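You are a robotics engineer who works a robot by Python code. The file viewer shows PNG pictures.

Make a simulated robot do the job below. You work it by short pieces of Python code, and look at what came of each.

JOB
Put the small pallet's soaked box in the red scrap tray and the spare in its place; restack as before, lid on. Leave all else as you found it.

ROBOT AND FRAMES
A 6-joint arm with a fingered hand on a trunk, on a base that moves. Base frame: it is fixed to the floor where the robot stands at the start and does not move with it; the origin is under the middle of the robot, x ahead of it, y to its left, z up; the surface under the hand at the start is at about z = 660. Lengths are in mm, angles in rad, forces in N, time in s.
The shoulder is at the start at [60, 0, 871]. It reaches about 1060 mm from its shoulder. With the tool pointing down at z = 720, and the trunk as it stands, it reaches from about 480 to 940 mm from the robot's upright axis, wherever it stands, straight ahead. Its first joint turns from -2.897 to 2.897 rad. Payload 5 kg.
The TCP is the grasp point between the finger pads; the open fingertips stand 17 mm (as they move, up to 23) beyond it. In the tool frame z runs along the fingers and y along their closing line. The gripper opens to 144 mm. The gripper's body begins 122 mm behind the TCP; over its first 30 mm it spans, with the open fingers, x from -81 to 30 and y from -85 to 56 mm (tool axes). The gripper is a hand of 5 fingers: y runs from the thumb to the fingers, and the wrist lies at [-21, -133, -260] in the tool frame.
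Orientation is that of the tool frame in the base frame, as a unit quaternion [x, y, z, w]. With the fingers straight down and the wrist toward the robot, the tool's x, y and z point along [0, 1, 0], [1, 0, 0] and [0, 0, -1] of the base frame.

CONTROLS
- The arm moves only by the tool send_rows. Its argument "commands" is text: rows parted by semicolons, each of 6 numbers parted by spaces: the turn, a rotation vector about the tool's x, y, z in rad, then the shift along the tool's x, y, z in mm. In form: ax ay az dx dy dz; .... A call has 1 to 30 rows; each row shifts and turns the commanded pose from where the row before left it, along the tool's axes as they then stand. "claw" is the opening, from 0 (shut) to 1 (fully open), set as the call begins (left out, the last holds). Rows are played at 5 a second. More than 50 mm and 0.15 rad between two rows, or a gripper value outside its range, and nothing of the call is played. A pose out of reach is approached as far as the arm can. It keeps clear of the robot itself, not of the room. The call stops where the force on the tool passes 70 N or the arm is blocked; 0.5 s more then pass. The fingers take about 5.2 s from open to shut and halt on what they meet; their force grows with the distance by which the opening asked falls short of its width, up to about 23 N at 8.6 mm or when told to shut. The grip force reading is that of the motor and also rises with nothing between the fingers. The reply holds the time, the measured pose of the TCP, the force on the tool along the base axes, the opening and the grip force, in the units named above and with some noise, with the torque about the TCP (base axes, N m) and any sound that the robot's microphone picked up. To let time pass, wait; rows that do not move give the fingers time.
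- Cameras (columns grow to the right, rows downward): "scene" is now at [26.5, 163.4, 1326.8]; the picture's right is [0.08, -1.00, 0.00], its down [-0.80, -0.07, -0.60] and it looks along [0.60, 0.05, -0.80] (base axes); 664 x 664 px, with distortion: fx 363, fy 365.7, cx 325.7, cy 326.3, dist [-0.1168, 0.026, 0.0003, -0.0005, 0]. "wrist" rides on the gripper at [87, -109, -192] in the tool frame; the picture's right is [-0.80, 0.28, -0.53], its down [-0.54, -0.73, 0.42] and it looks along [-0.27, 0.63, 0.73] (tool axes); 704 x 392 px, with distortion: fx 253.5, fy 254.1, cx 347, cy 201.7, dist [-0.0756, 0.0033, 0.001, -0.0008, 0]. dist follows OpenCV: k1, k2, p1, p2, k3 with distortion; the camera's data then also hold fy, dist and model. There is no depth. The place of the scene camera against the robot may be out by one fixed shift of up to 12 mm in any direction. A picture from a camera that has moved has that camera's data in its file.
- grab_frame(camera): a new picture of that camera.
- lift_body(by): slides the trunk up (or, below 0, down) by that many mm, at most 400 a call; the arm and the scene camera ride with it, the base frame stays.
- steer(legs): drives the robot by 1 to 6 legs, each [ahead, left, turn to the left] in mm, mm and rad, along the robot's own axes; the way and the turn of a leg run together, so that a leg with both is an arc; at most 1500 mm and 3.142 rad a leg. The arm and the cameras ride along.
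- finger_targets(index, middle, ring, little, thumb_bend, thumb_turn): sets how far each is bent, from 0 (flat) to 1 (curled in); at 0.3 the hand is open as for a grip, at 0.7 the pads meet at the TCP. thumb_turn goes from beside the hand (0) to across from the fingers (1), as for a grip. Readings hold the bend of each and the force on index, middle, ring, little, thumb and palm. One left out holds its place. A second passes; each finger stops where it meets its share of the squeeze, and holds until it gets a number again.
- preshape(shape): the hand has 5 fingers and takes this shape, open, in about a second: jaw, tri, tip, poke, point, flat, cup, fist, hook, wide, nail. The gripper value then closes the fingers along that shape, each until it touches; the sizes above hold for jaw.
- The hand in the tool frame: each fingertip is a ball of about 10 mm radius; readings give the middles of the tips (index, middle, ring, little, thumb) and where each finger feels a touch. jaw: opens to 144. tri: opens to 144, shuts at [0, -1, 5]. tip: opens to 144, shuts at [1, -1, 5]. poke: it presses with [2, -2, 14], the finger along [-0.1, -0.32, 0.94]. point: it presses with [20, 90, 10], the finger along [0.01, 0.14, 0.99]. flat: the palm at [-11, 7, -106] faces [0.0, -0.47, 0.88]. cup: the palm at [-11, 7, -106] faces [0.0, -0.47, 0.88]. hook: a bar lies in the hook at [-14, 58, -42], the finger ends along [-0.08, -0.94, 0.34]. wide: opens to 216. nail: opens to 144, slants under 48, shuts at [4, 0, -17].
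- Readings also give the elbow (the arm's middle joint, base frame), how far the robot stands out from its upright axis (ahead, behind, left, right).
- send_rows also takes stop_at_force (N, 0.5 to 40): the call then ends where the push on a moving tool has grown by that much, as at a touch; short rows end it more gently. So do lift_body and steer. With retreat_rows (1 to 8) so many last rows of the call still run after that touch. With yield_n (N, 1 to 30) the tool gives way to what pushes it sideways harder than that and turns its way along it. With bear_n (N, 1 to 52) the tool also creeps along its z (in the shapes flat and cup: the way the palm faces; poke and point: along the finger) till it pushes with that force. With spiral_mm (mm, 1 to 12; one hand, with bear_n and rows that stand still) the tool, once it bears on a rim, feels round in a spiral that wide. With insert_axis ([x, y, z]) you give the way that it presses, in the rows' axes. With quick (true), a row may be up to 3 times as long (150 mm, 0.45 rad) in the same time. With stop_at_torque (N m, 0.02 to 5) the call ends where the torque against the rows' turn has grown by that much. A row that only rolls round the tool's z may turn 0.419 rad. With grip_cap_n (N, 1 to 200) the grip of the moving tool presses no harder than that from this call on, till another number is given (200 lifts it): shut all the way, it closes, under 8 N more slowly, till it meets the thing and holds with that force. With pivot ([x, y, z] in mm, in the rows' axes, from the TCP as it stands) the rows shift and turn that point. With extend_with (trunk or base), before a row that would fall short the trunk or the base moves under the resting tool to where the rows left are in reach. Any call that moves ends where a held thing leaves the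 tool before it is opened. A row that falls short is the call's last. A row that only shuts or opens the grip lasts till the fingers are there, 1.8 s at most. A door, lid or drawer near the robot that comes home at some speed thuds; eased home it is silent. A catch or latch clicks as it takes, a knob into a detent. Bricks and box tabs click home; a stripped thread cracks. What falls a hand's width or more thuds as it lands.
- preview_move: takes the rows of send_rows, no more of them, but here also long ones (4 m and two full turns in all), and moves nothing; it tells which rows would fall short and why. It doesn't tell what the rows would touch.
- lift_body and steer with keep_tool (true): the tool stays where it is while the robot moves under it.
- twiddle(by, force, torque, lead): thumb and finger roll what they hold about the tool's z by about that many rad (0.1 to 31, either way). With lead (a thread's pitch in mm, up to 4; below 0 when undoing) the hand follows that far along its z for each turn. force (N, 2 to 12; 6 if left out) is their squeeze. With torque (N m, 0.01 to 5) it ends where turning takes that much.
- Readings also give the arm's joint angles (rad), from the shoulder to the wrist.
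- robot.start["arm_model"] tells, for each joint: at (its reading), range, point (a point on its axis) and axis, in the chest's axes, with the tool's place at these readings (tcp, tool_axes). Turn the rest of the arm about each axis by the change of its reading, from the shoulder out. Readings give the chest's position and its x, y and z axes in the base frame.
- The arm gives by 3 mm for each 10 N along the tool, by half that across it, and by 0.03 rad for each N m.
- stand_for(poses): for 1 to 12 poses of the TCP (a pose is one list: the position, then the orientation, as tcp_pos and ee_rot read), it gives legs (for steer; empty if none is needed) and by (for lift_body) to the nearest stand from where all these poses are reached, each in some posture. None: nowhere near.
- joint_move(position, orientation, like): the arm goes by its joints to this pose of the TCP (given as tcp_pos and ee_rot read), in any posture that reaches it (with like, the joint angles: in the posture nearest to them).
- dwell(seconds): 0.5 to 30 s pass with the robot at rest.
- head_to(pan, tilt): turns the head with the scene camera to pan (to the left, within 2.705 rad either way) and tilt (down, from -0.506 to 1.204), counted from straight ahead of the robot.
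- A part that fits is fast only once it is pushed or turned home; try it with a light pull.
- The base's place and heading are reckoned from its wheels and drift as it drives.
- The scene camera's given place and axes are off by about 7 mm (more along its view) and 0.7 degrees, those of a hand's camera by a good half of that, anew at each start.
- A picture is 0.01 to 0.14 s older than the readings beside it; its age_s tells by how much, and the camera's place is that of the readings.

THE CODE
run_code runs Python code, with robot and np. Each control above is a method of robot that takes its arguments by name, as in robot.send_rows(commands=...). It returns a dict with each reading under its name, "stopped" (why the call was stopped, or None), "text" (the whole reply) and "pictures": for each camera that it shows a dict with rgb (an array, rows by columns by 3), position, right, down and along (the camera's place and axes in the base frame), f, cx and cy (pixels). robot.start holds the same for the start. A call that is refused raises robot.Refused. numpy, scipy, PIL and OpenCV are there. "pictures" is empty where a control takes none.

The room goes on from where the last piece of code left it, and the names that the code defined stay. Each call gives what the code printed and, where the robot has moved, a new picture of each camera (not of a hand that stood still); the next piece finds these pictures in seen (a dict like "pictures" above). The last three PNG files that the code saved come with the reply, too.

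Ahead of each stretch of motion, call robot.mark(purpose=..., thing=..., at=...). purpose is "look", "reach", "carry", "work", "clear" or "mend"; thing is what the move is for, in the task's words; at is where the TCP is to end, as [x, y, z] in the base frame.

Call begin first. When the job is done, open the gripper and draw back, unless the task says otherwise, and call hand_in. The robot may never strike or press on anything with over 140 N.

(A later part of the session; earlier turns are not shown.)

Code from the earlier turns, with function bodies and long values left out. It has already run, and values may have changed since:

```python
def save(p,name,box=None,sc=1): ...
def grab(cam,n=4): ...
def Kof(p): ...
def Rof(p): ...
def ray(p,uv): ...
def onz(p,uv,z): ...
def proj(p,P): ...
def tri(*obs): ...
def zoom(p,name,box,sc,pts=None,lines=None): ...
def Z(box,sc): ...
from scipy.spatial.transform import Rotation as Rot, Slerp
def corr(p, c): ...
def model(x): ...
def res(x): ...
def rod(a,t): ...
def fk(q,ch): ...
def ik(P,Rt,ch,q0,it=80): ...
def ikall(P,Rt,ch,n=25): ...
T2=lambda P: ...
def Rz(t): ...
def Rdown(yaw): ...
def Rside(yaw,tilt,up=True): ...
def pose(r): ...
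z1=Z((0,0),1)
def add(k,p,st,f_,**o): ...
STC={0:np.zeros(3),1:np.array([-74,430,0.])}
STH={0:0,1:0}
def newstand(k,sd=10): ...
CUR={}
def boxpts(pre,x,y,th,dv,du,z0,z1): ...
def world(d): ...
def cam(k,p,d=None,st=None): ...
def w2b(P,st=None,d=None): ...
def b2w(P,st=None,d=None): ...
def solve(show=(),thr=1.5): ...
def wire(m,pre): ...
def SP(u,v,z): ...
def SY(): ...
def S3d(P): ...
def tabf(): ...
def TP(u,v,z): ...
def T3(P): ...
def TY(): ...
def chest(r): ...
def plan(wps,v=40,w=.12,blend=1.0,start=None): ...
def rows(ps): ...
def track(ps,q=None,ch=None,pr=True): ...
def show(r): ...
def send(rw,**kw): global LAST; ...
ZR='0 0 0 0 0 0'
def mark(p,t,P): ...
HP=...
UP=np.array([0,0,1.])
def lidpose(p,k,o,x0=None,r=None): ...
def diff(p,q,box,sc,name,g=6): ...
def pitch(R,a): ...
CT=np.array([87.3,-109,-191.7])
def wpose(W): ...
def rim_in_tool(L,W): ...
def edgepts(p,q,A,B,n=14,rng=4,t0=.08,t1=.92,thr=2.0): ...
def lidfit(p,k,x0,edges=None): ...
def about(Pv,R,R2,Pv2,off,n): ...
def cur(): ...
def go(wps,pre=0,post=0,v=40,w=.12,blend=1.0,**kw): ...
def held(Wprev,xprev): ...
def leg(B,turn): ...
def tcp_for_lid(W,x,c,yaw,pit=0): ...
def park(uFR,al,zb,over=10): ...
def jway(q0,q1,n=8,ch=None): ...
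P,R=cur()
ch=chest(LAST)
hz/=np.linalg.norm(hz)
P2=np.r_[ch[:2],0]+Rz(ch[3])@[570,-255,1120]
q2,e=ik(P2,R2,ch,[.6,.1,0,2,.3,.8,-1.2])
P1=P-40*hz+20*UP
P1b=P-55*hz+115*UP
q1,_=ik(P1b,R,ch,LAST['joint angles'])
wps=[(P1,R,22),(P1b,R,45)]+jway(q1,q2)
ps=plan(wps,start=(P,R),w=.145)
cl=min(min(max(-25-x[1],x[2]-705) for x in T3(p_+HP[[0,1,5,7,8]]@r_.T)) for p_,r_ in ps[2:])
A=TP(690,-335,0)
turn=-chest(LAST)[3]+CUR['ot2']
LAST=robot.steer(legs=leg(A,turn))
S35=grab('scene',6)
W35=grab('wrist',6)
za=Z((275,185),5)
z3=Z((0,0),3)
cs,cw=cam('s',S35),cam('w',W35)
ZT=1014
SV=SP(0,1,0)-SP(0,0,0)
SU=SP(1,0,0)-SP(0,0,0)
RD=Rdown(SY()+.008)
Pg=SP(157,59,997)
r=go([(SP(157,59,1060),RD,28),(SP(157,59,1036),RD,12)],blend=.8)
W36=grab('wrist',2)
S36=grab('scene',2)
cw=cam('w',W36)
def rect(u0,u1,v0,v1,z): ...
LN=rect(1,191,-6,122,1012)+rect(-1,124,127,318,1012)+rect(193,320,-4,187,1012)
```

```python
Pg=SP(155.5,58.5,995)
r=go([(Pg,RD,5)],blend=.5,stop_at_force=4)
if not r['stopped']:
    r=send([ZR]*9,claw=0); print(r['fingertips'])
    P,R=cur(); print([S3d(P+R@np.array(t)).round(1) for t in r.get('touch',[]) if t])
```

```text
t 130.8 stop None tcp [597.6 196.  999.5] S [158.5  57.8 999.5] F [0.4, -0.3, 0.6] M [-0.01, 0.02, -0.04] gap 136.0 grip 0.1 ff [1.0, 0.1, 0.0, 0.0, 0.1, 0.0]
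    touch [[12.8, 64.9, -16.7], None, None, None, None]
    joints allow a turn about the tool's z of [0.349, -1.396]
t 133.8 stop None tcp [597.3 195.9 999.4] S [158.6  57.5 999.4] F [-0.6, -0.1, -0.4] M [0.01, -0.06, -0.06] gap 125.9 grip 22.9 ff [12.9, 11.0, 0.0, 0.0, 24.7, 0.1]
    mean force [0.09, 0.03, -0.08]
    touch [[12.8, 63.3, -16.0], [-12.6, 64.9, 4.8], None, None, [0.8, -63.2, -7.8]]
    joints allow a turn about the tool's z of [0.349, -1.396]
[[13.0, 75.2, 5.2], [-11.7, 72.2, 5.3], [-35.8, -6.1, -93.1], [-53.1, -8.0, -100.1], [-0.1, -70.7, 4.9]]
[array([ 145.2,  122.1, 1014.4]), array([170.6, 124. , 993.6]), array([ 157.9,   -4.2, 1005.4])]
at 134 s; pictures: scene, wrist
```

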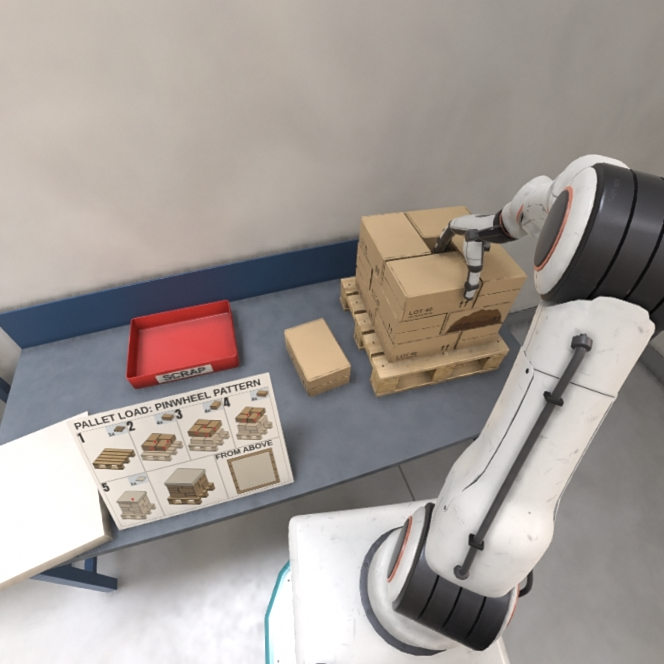

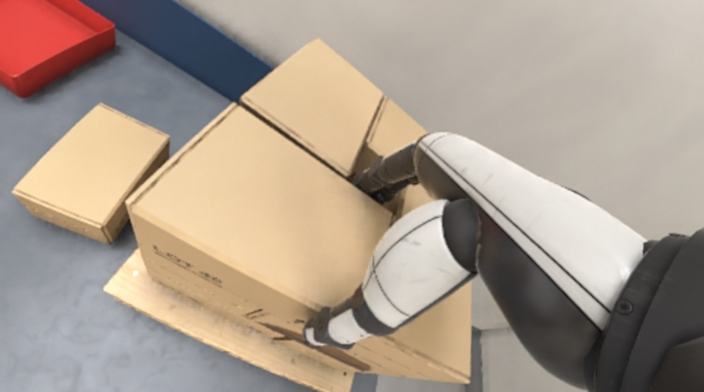

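```python
P,R=cur(); PFL=P.copy(); RFL=R.copy(); print(S3d(P))
mark('work','top front-left box',P-30*SV)
r=go([(P-31*SV-1.5*SU+2*UP,R,7)],blend=.8,stop_at_force=14)
W37=grab('wrist',2);S37=grab('scene',2); print(S3d(cur()[0]))
LN=rect(0,190,-35,92,1013)+rect(-1,124,127,318,1013)
zoom(cam('w',W37),'a.png',(100,0,500,392),3,lines=LN);zoom(cam('s',S37),'b.png',(335,165,585,410),5,lines=LN)
```

```text
[158.354  59.005 997.957]
t 135.7 stop None tcp [566.1 193.8 997.7] S [155.4  26.4 997.7] F [0.8, 0.7, -2.9] M [0.02, -0.1, -0.2] gap 125.8 grip 23.5 ff [13.3, 11.2, 0.1, 0.0, 23.5, 0.0]
    touch [[13.3, 64.9, -16.8], [-12.7, 65.0, 4.5], None, None, [1.3, -61.6, -6.1]]
    joints allow a turn about the tool's z of [0.349, -1.396]
[154.683  28.5   998.15 ]
at 136 s; pictures: scene, wrist, a.png, b.png
```

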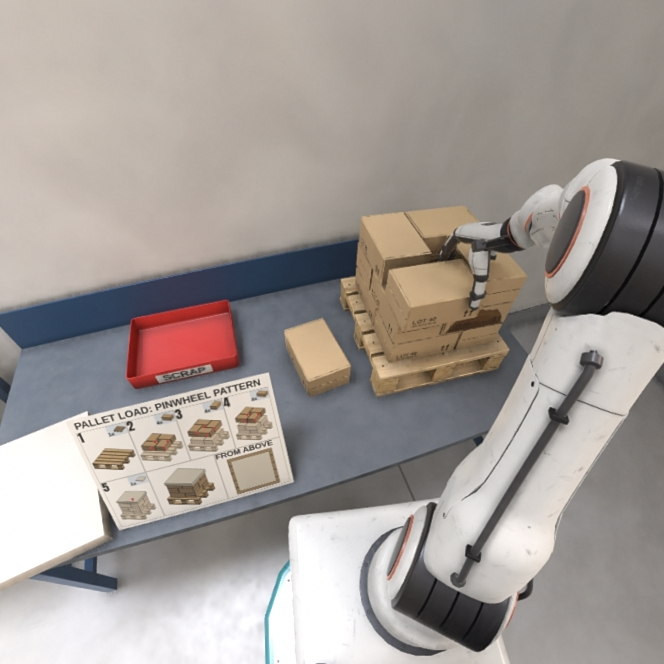

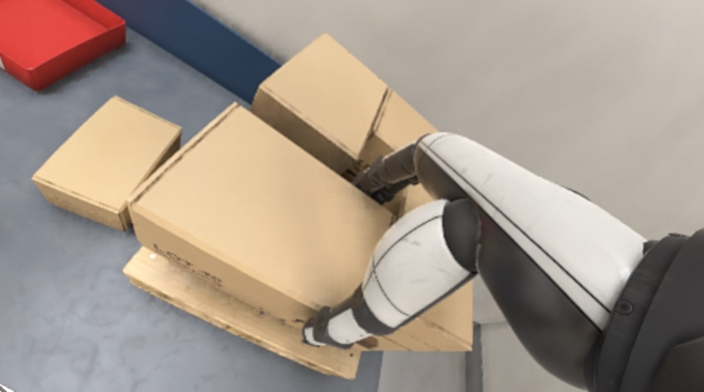

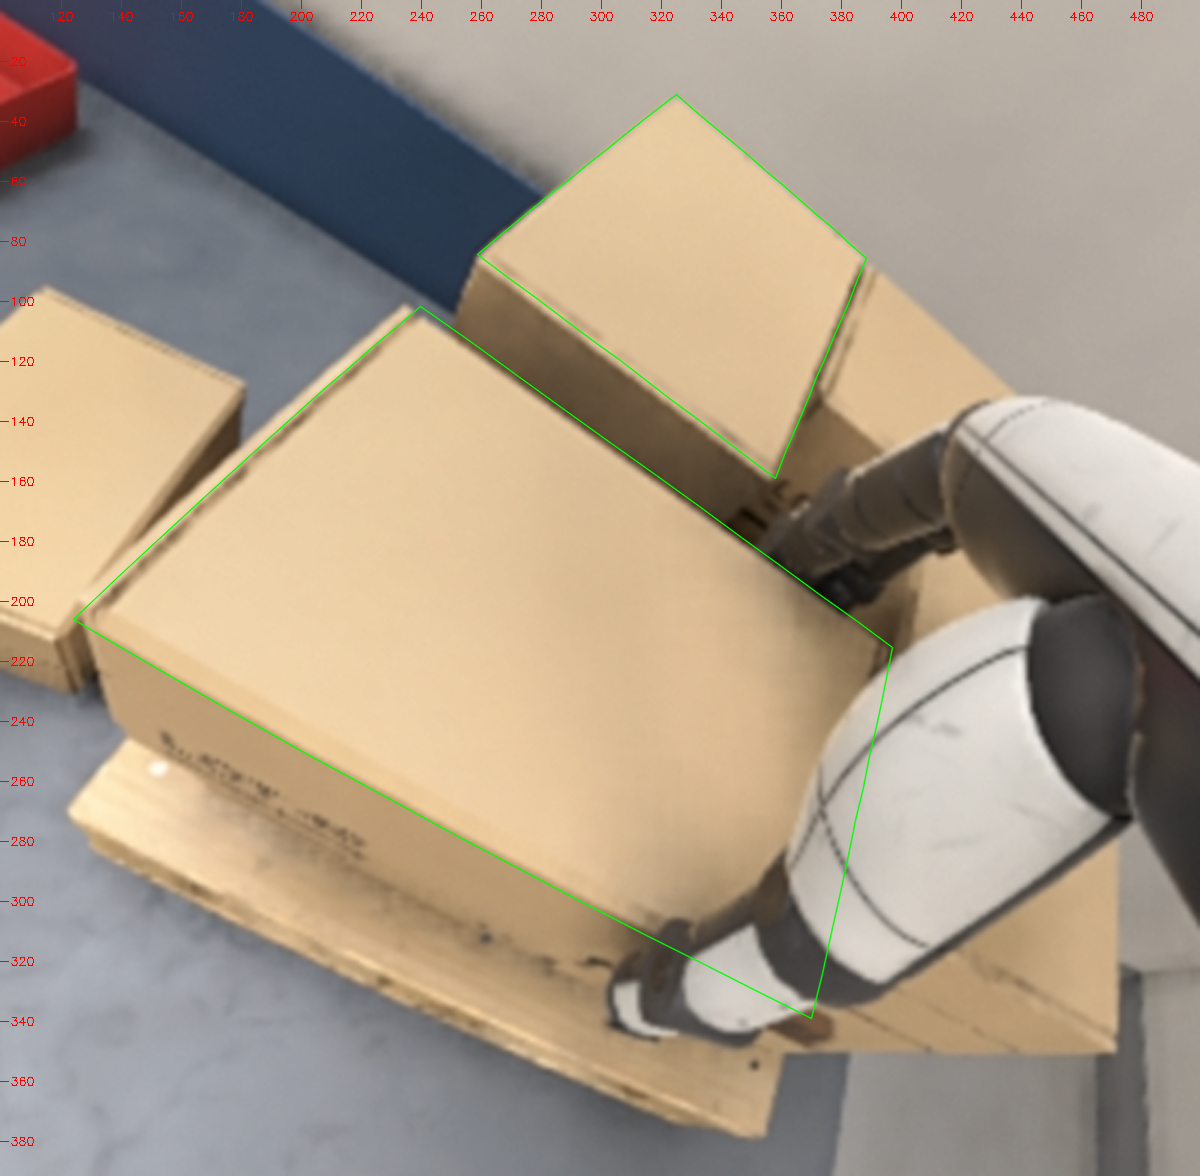

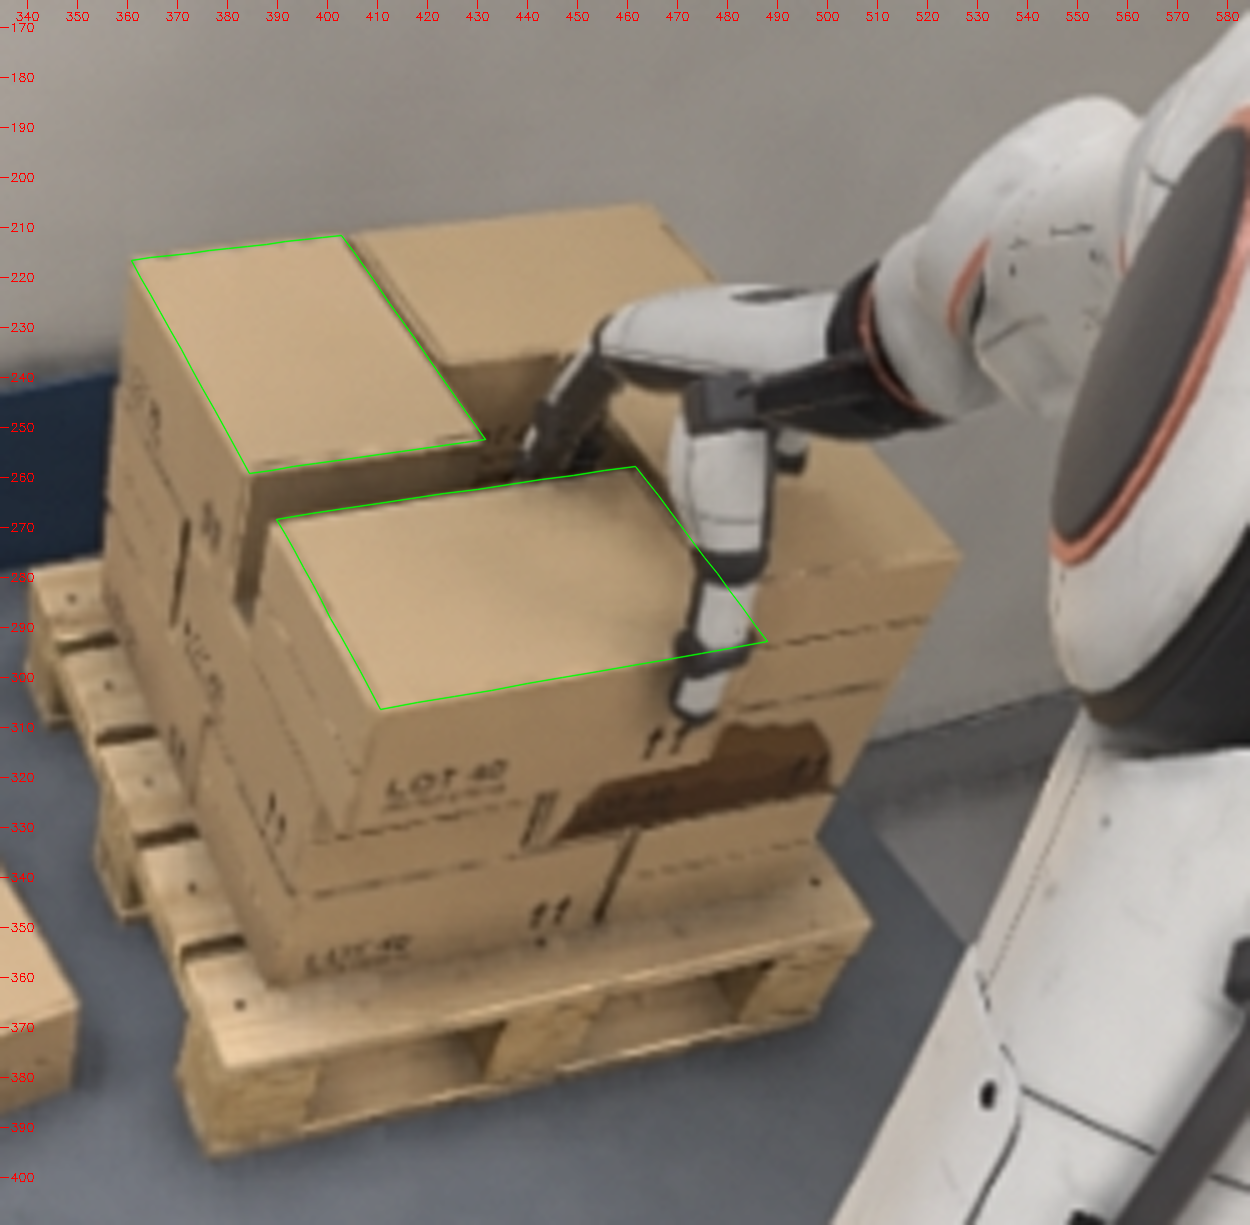

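```python
Pg=SP(93,29,998)
mark('reach','top front-left box',Pg)
P,R=cur()
r=go([(P+3*UP+1*SV,R,1.0),(SP(120,30,1001.5),R,10),(SP(95,29.5,1001),R,10),(Pg,R,3)],pre=2,blend=.6,claw=1.0,stop_at_force=5)
if not r['stopped']:
    r=send([ZR]*8,claw=0)
    P,R=cur(); PFL2=P.copy(); print(S3d(P))
    mark('carry','top front-left box',TP(420,78,730))
    r=go([(P+14*UP,R,5)],blend=.6,post=2)
    W38=grab('wrist',2);S38=grab('scene',2); dz=cur()[0][2]-P[2]; print(dz)
    LN=rect(-3,187,-35,92,1013+dz)
    zoom(cam('w',W38),'a.png',(100,0,600,392),2,lines=LN);zoom(cam('s',S38),'b.png',(335,165,585,410),5,lines=LN)
```

```text
t 140.4 stop stopped in row 12: the force on the tool changed by as much as was asked; the commanded pose now lies on the row's line, as far along as the tool got tcp [ 560.   234.5 1005.5] S [ 114.3   27.2 1005.5] F [-1.9, -1.2, 1.8] M [0.0, -0.2, -0.11] gap 135.3 grip 0.0 ff [0.1, 3.2, 0.1, 0.1, 0.0, 0.0]
    touch [None, [-8.5, 96.3, -8.5], None, None, None]
    joints allow a turn about the tool's z of [0.175, -1.571]
    stopped in row 12 the force on the tool changed by as much as was asked; the commanded pose now lies on the row's line, as far along as the tool got
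at 141 s; pictures: scene, wrist
```

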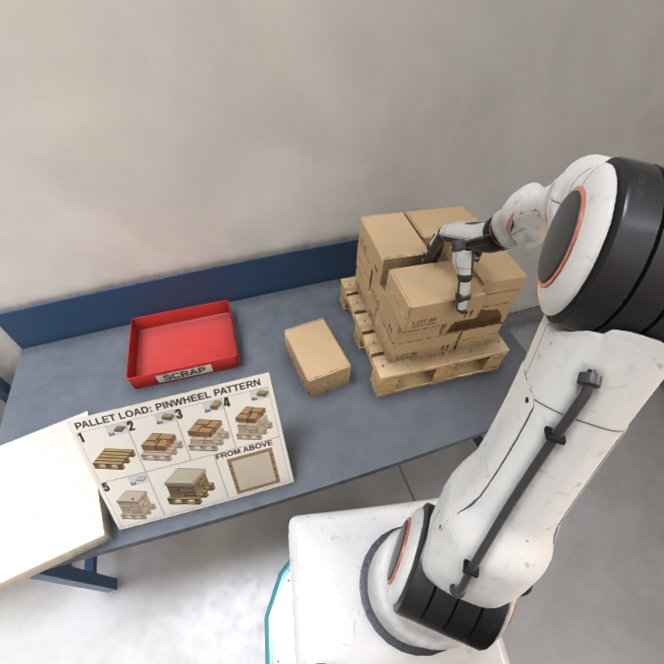

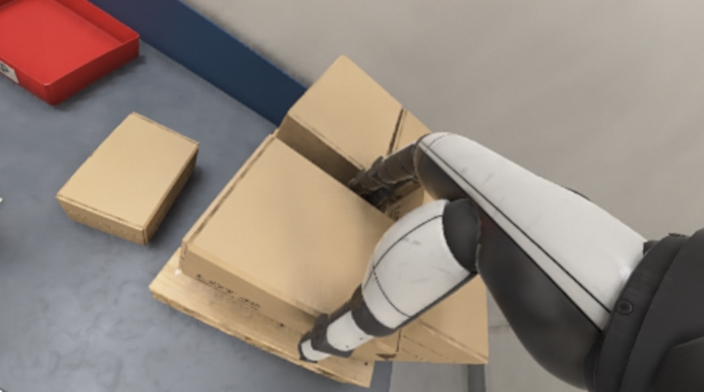

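```python
P,R=cur(); print(S3d(P))
r=go([(SP(93,27.5,1003),R,6)],pre=2,blend=.5,claw=.96,stop_at_force=6)
if not r['stopped']:
    r=send(['0 0 0 0 0 2.5']*2+[ZR]*8,claw=0)
    P,R=cur(); PFL2=P.copy(); print(S3d(P))
    mark('carry','top front-left box',TP(420,78,730))
    r=go([(P+14*UP,R,5)],blend=.6,post=2)
    W38=grab('wrist',2);S38=grab('scene',2); dz=cur()[0][2]-P[2]; print(dz)
    LN=rect(-3,187,-35,92,1013+dz)+rect(-1,124,127,318,1013)
    zoom(cam('w',W38),'a.png',(100,0,600,392),2,lines=LN);zoom(cam('s',S38),'b.png',(335,165,585,410),5,lines=LN)
```

```text
[ 115.086   28.502 1004.715]
t 145.2 stop None tcp [ 556.3  255.3 1002.6] S [  93.1   27.1 1002.6] F [-1.5, -1.8, 1.5] M [0.06, -0.15, -0.16] gap 136.7 grip 0.0 ff [1.0, 2.6, 0.0, 0.1, 0.0, 0.0]
    touch [[13.5, 64.5, -12.2], [-12.0, 98.6, -13.0], None, None, None]
    joints allow a turn about the tool's z of [0.175, -1.571]
t 147.3 stop None tcp [557.3 255.7 997.9] S [ 92.9  28.1 997.9] F [1.0, 1.1, 2.3] M [0.15, -0.49, 0.0] gap 129.8 grip 22.7 ff [23.1, 6.8, 0.0, 0.0, 28.7, 0.0]
    mean force [0.92, 0.77, 2.88]
    touch [[13.5, 62.3, -14.6], [-12.4, 62.2, 5.7], None, None, [2.0, -65.2, -17.0]]
    joints allow a turn about the tool's z of [0.175, -1.571]
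[ 91.096  28.142 997.426]
t 148.9 stop None tcp [ 555.8  255.  1009.8] S [  93.3   26.5 1009.8] F [1.0, 0.5, -9.4] M [-0.04, -0.04, 0.01] gap 129.9 grip 22.7 ff [21.0, 6.8, 0.1, 0.0, 29.4, 0.1]
    mean force [-0.24, -0.01, -9.84]
    touch [[13.1, 62.8, -13.4], [-11.7, 61.7, 6.1], None, None, [1.9, -65.1, -16.7]]
    joints allow a turn about the tool's z of [0.175, -1.571]
12.298351483123497
at 149 s; pictures: scene, wrist, a.png, b.png
```

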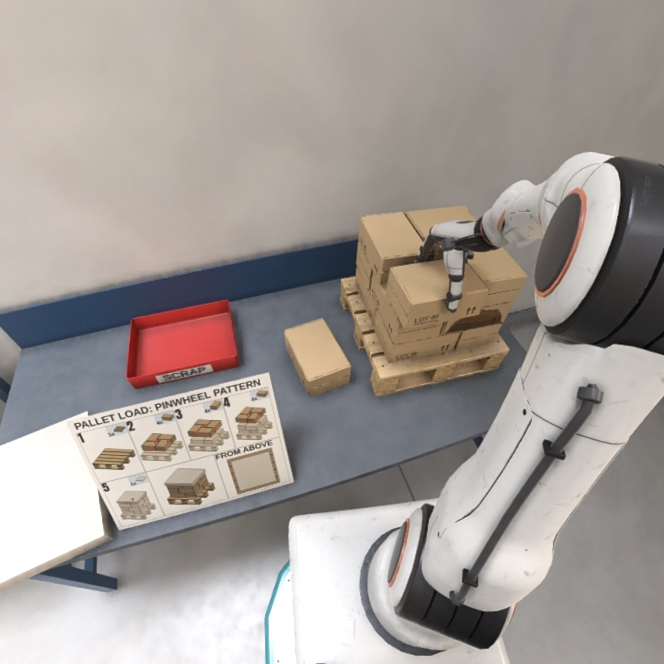

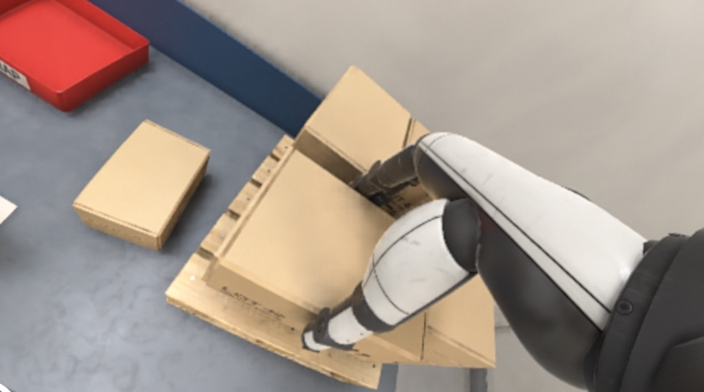

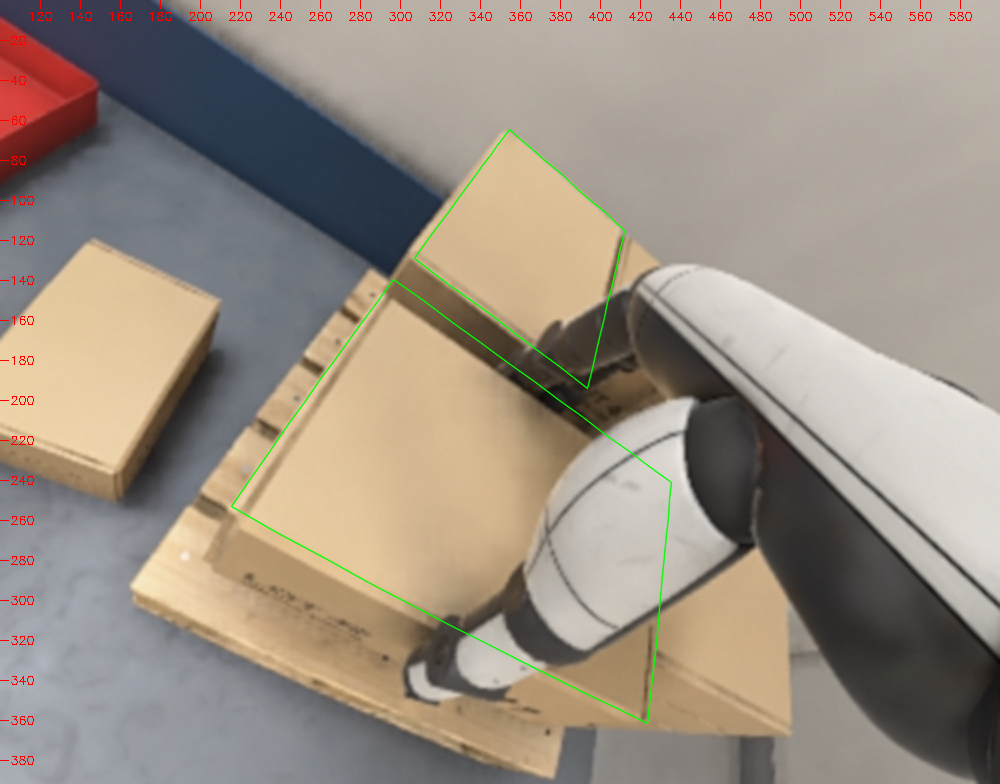

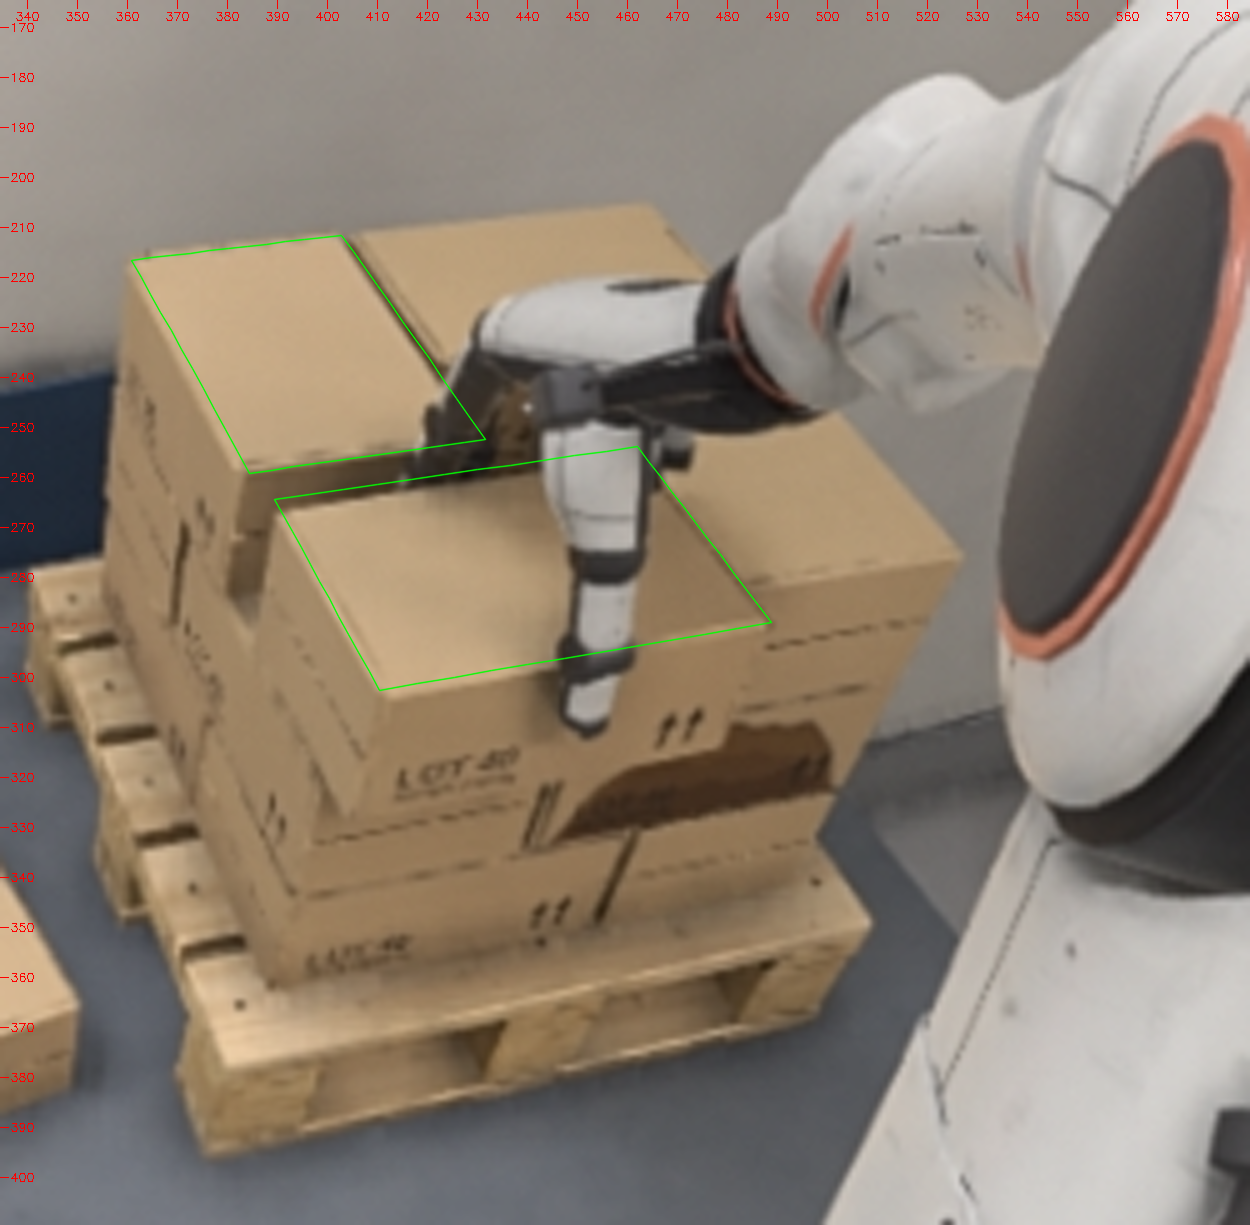

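```python
P,R=cur(); print(Rot.from_matrix(RD.T@R).as_rotvec())
for uc in (60,100,140):
    print(uc,[T3(SP(uc+i*95,-150+j*63.5,0))[:2].round() for i,j in [(-1,-1),(1,-1),(-1,1)]])
    wps=[(SP(90,-75,1016),R,25),(SP(uc,-150,960),R,35),(SP(uc,-150,745),R,35)]
    ps=plan(wps,start=(P,R),blend=1.5); Q=track(ps)
print(robot.preview_move(commands='; '.join(rows(ps)[:30]))['text'])
```

```text
[-0.005  0.001  0.004]
60 [array([538.,  15.]), array([349.,   2.]), array([529., 142.])]
17 rows; err 0.0065 max step 0.22 min [ 0.47 -0.08  1.91  0.51  0.54 -3.  ] max [ 0.7   0.51  2.48  1.91  0.72 -1.28] end [ 0.7   0.51  2.43  1.91  0.62 -3.  ]
100 [array([498.,  12.]), array([309.,  -1.]), array([489., 139.])]
16 rows; err 0.0001 max step 0.19 min [ 0.47 -0.03  1.91  0.51  0.58 -2.9 ] max [ 0.77  0.55  2.39  1.74  0.73 -1.28] end [ 0.77  0.55  2.34  1.74  0.61 -2.9 ]
140 [array([458.,  10.]), array([269.,  -4.]), array([449., 136.])]
17 rows; err 0.0001 max step 0.16 min [ 0.47  0.    1.91  0.51  0.61 -2.78] max [ 0.84  0.59  2.29  1.58  0.76 -1.28] end [ 0.84  0.59  2.25  1.58  0.62 -2.78]
every row is in reach
fingertips at the last pose, as now bent (base frame): [[467.0, 204.0, 741.0], [461.0, 177.0, 741.0], [391.0, 141.0, 839.0], [393.0, 124.0, 846.0], [317.0, 164.0, 741.0]]
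at 149 s; pictures: scene, wrist
```

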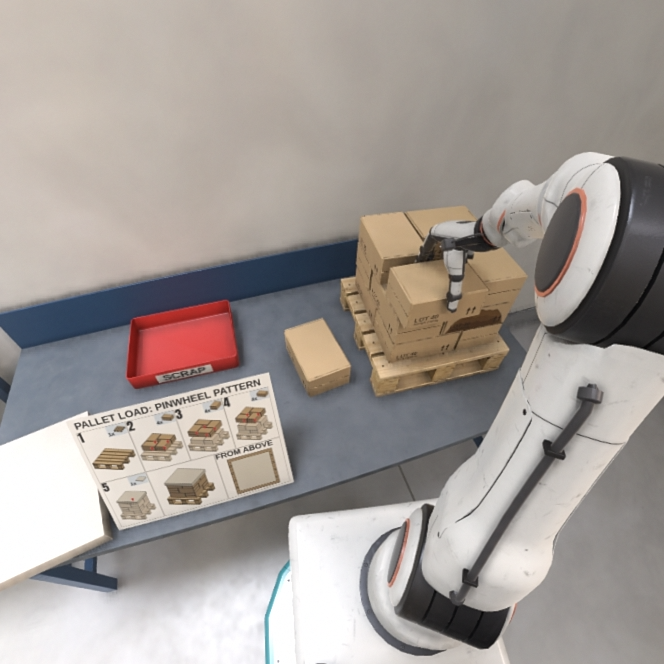

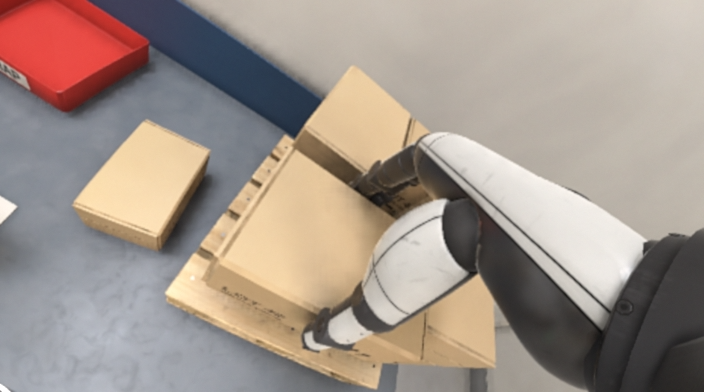

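```python
Rp=Rz(.05)@R; Pp=SP(140,-150,730)
mark('carry','top front-left box',Pp)
r=go([(SP(90,-75,1016),R,22),(SP(140,-150,960),Rp,32),(Pp+14*UP,Rp,32)],blend=1.5)
if not r['stopped']:
    r=go([(Pp-6*UP,Rp,2.5)],blend=0,stop_at_force=7)
print(S3d(cur()[0]))
```

```text
t 152.9 stop None tcp [390.8 175.7 744.2] S [ 143.7 -149.5  744.2] F [-0.5, 0.6, -8.9] M [-0.01, -0.07, 0.0] gap 130.1 grip 23.1 ff [21.7, 6.0, 0.1, 0.0, 28.8, 0.0]
    touch [[12.6, 60.7, -13.9], [-12.4, 61.0, 6.3], None, None, [1.4, -65.9, -16.9]]
    joints allow a turn about the tool's z of [0.349, -1.222]
t 155.1 stop stopped in row 9: the force on the tool changed by as much as was asked; the commanded pose now lies on the row's line, as far along as the tool got tcp [389.6 179.5 730. ] S [ 139.8 -150.   730. ] F [0.1, -0.2, -8.5] M [0.05, -0.07, -0.02] gap 130.3 grip 22.6 ff [21.3, 6.4, 0.0, 0.1, 29.3, 0.0]
    touch [[12.7, 60.7, -13.8], [-13.1, 61.2, 6.9], None, None, [0.7, -65.9, -17.7]]
    joints allow a turn about the tool's z of [0.349, -1.222]
    stopped in row 9 the force on the tool changed by as much as was asked; the commanded pose now lies on the row's line, as far along as the tool got
[ 139.976 -149.8    729.897]
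at 155 s; pictures: scene, wrist
```

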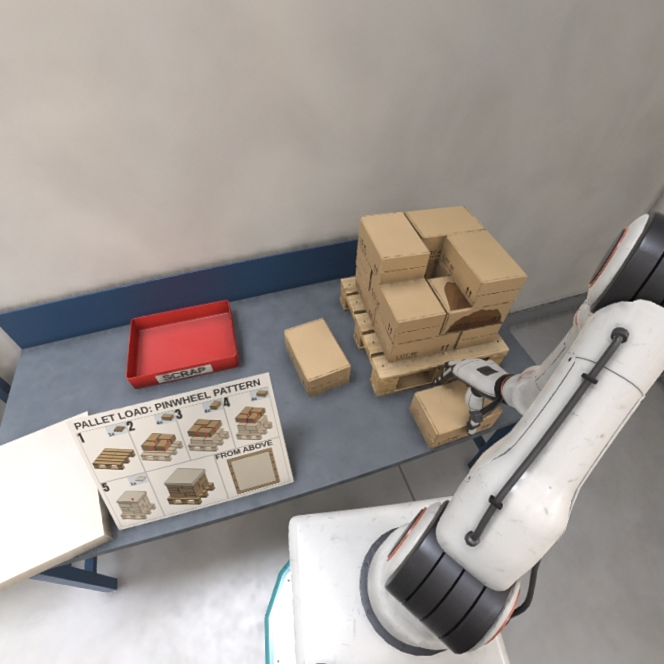

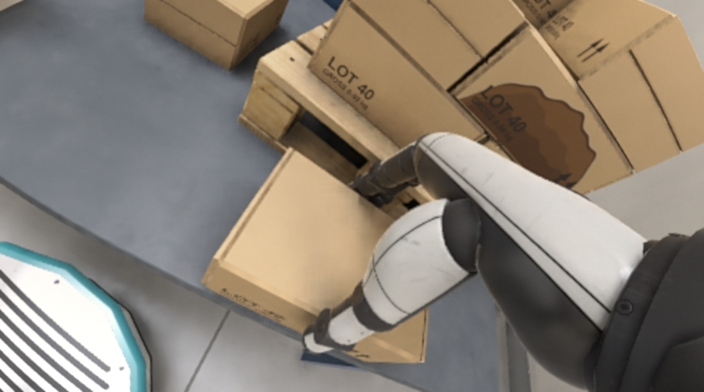

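```python
mark('clear','top front-left box',cur()[0]+60*UP)
r=send(['0 0 0 0 0 1.5']+[ZR]*3,claw=1.0)
PpFL,RpFL=cur(); WpFL=grab('wrist',1); print(S3d(PpFL))
RR=Rdown(SY()-np.pi/2); Pg=SP(258,91.5,998)
wps=[(PpFL+50*UP,RpFL,20),(SP(180,-120,1040),Rdown(SY()-.6),45),(SP(250,40,1075),Rdown(SY()-1.35),40),(Pg+55*UP,RR,25),(Pg+36*UP,RR,12)]
ps=plan(wps,start=(PpFL,RpFL)); track(ps)
for p_,r_ in ps:
    X=S3d(p_+HP[[0,1,4]]@r_.T); assert all((x[1]<-35) or (x[2]>1026) for x in X),X
mark('reach','top front-right box',Pg)
r=send(ps)
W39=grab('wrist',1);S39=grab('scene',1); print(S3d(cur()[0]))
LN=rect(193,320,-4,187,1013)+rect(-1,124,127,318,1013)
zoom(cam('w',W39),'a.png',(0,0,600,392),2,lines=LN);zoom(cam('s',S39),'b.png',(335,165,585,460),4,lines=LN)
```

```text
t 156.4 stop None tcp [388.6 178.8 728. ] S [ 140.3 -151.1  728. ] F [-0.7, -1.4, 0.9] M [-0.02, 0.08, 0.03] gap 141.1 grip 0.0 ff [0.0, 0.0, 0.0, 0.1, 1.9, 0.0]
    mean force [-0.61, -0.03, 1.67]
    touch [None, None, None, None, [0.9, -68.5, -17.3]]
    joints allow a turn about the tool's z of [0.349, -1.222]
[ 140.228 -149.875  728.682]
21 rows; err 0.0001 max step 0.42 min [ 0.33 -0.05  1.22 -1.01  0.43 -2.83] max [0.84 0.64 2.29 1.55 1.27 1.03] end [ 0.33  0.63  1.23 -1.01  1.26  1.03]
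t 161.2 stop None tcp [ 646.4  102.3 1033.6] S [ 259.1   90.1 1033.6] F [0.5, -0.4, -0.5] M [0.0, 0.0, -0.03] gap 139.9 grip 0.0 ff [0.1, 0.1, 0.1, 0.0, 0.0, 0.0]
    joints allow a turn about the tool's z of [0.698, -2.269]
[ 258.054   91.25  1034.299]
at 161 s; pictures: scene, wrist, a.png, b.png
```

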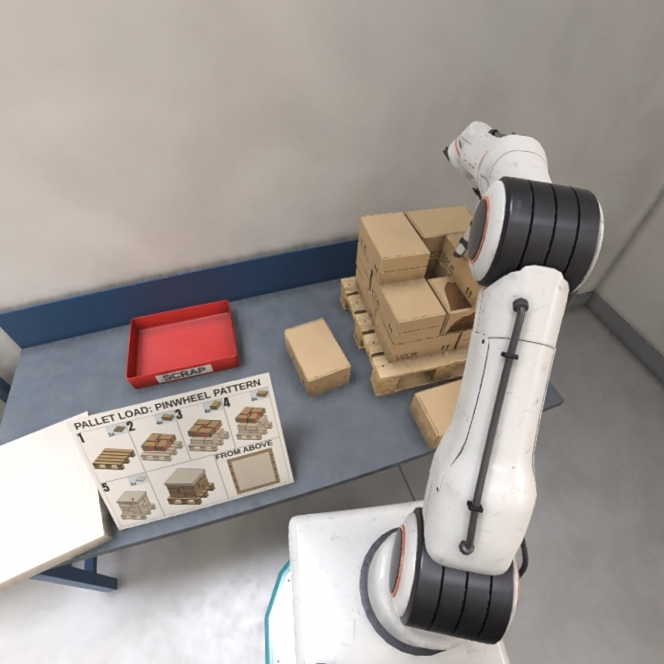

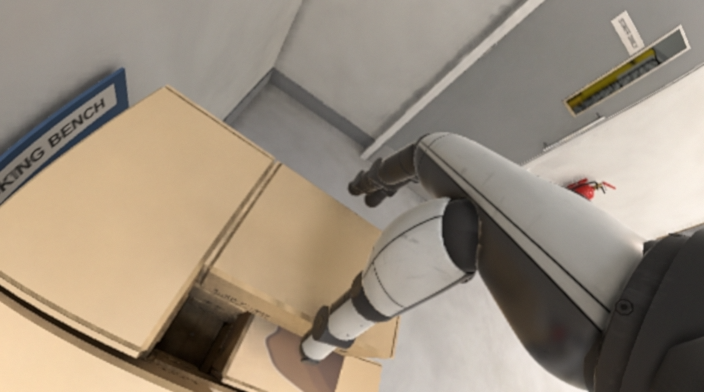

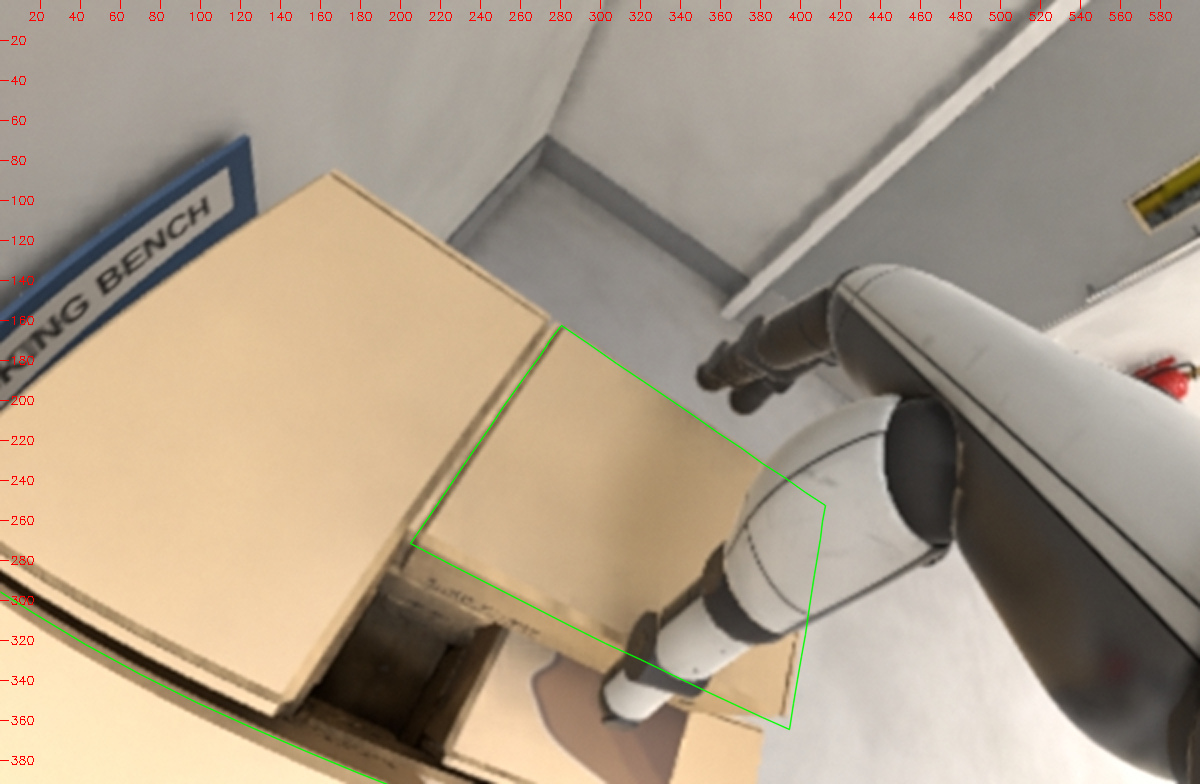

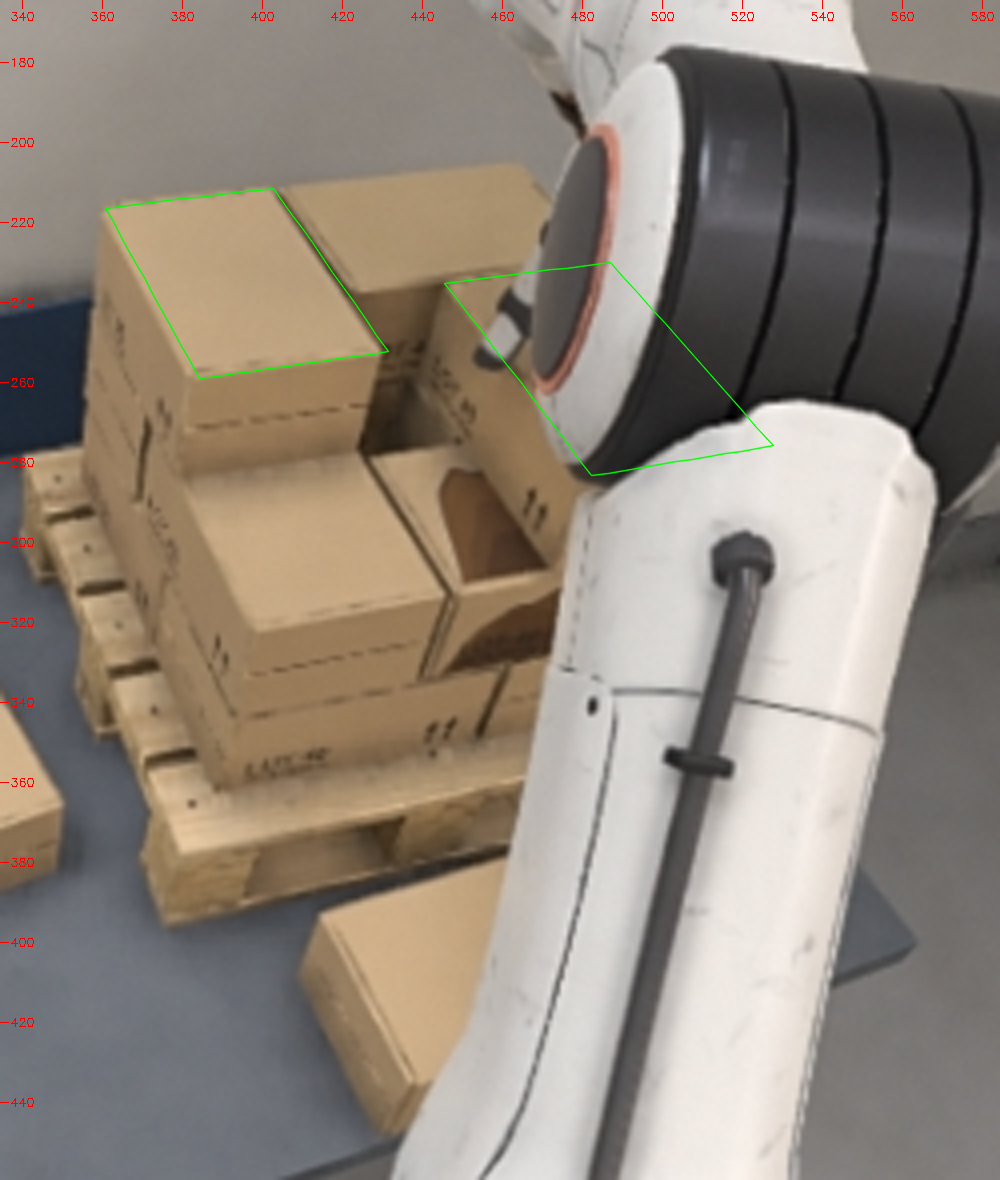

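```python
Pg=SP(258.5,93,998)
r=go([(Pg,RR,5)],blend=.5,stop_at_force=4)
if not r['stopped']:
    r=send([ZR]*8,claw=0)
    PFR,RFR=cur(); print(S3d(PFR),[S3d(PFR+RFR@np.array(t)).round(1) for t in r.get('touch',[]) if t]); WFR=grab('wrist',2)
    mark('carry','top front-right box',TP(650,120,730))
    r=go([(PFR+5*UP-3*SV,RFR,4),(PFR+22*UP-10*SV,RFR,8)],blend=.6,post=2)
    W40=grab('wrist',2); diff(WFR,W40,(100,50,500,392),3,'a.png',3)
    P,R=cur(); Rp=Rz(.05)@R; Pp=TP(650,118,730); print(S3d(Pp))
    wps=[(SP(235,-20,1030),R,25),(np.r_[Pp[:2],1010],Rp,38),(Pp+14*UP,Rp,35)]
    ps=plan(wps,start=(P,R),blend=1.5); Q=track(ps)
    for q in Q[-9::2]: 
        p_,r_,pts,_=fk(q,chest(LAST)); print(T3(pts[3:]).round().tolist(),T3(p_+r_@CT).round())
```

```text
t 163.4 stop None tcp [647.7 102.6 999.3] S [259.   91.5 999.3] F [-1.1, -0.3, 2.8] M [0.03, -0.04, 0.01] gap 139.9 grip 0.0 ff [1.1, 0.0, 0.0, 0.0, 1.1, 0.1]
    touch [[12.9, 64.3, -15.5], None, None, None, [2.0, -64.3, -16.3]]
    joints allow a turn about the tool's z of [0.698, -0.873]
t 165.9 stop None tcp [647.7 102.8 999.1] S [258.8  91.5 999.1] F [-1.1, 2.9, 1.2] M [-0.25, -0.08, -0.05] gap 131.8 grip 23.0 ff [12.1, 10.8, 0.0, 0.1, 24.8, 0.1]
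    mean force [-0.38, 1.28, 1.76]
    touch [[13.0, 65.3, -14.7], [-11.8, 64.0, 5.4], None, None, [0.9, -63.0, -15.7]]
    joints allow a turn about the tool's z of [0.698, -0.873]
[259.04   92.416 998.882] [array([ 324.3,  105.2, 1014. ]), array([323. ,  80.4, 993.9]), array([ 195.9,   93.5, 1014.2])]
t 167.4 stop None tcp [ 637.1  101.  1018.9] S [ 258.8   80.8 1018.9] F [0.3, 0.2, -9.8] M [0.0, 0.02, -0.02] gap 132.3 grip 23.5 ff [10.4, 11.3, 0.1, 0.0, 22.5, 0.1]
    mean force [0.06, -0.27, -9.67]
    touch [[13.0, 65.5, -13.5], [-11.9, 65.0, 5.6], None, None, [1.2, -62.7, -16.0]]
    joints allow a turn about the tool's z of [0.873, -2.443]
[-154.085 -119.212  730.   ]
26 rows; err 0.0 max step 0.1 min [-0.47 -0.06  1.3  -1.2   0.9   1.08] max [ 0.37  0.61  2.32 -1.01  1.45  2.5 ] end [-0.47  0.58  2.27 -1.2   0.9   2.5 ]
[[727.0, -104.0, 1408.0], [783.0, 100.0, 1226.0], [741.0, 99.0, 1170.0]] [ 756.  208. 1158.]
[[737.0, -68.0, 1376.0], [784.0, 100.0, 1158.0], [741.0, 99.0, 1102.0]] [ 756.  208. 1089.]
[[748.0, -27.0, 1335.0], [784.0, 100.0, 1089.0], [741.0, 99.0, 1033.0]] [ 756.  208. 1021.]
[[759.0, 10.0, 1290.0], [784.0, 100.0, 1027.0], [741.0, 99.0, 971.0]] [756. 208. 959.]
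[[762.0, 23.0, 1272.0], [784.0, 100.0, 1004.0], [741.0, 99.0, 948.0]] [756. 208. 936.]
at 167 s; pictures: scene, wrist, a.png
```

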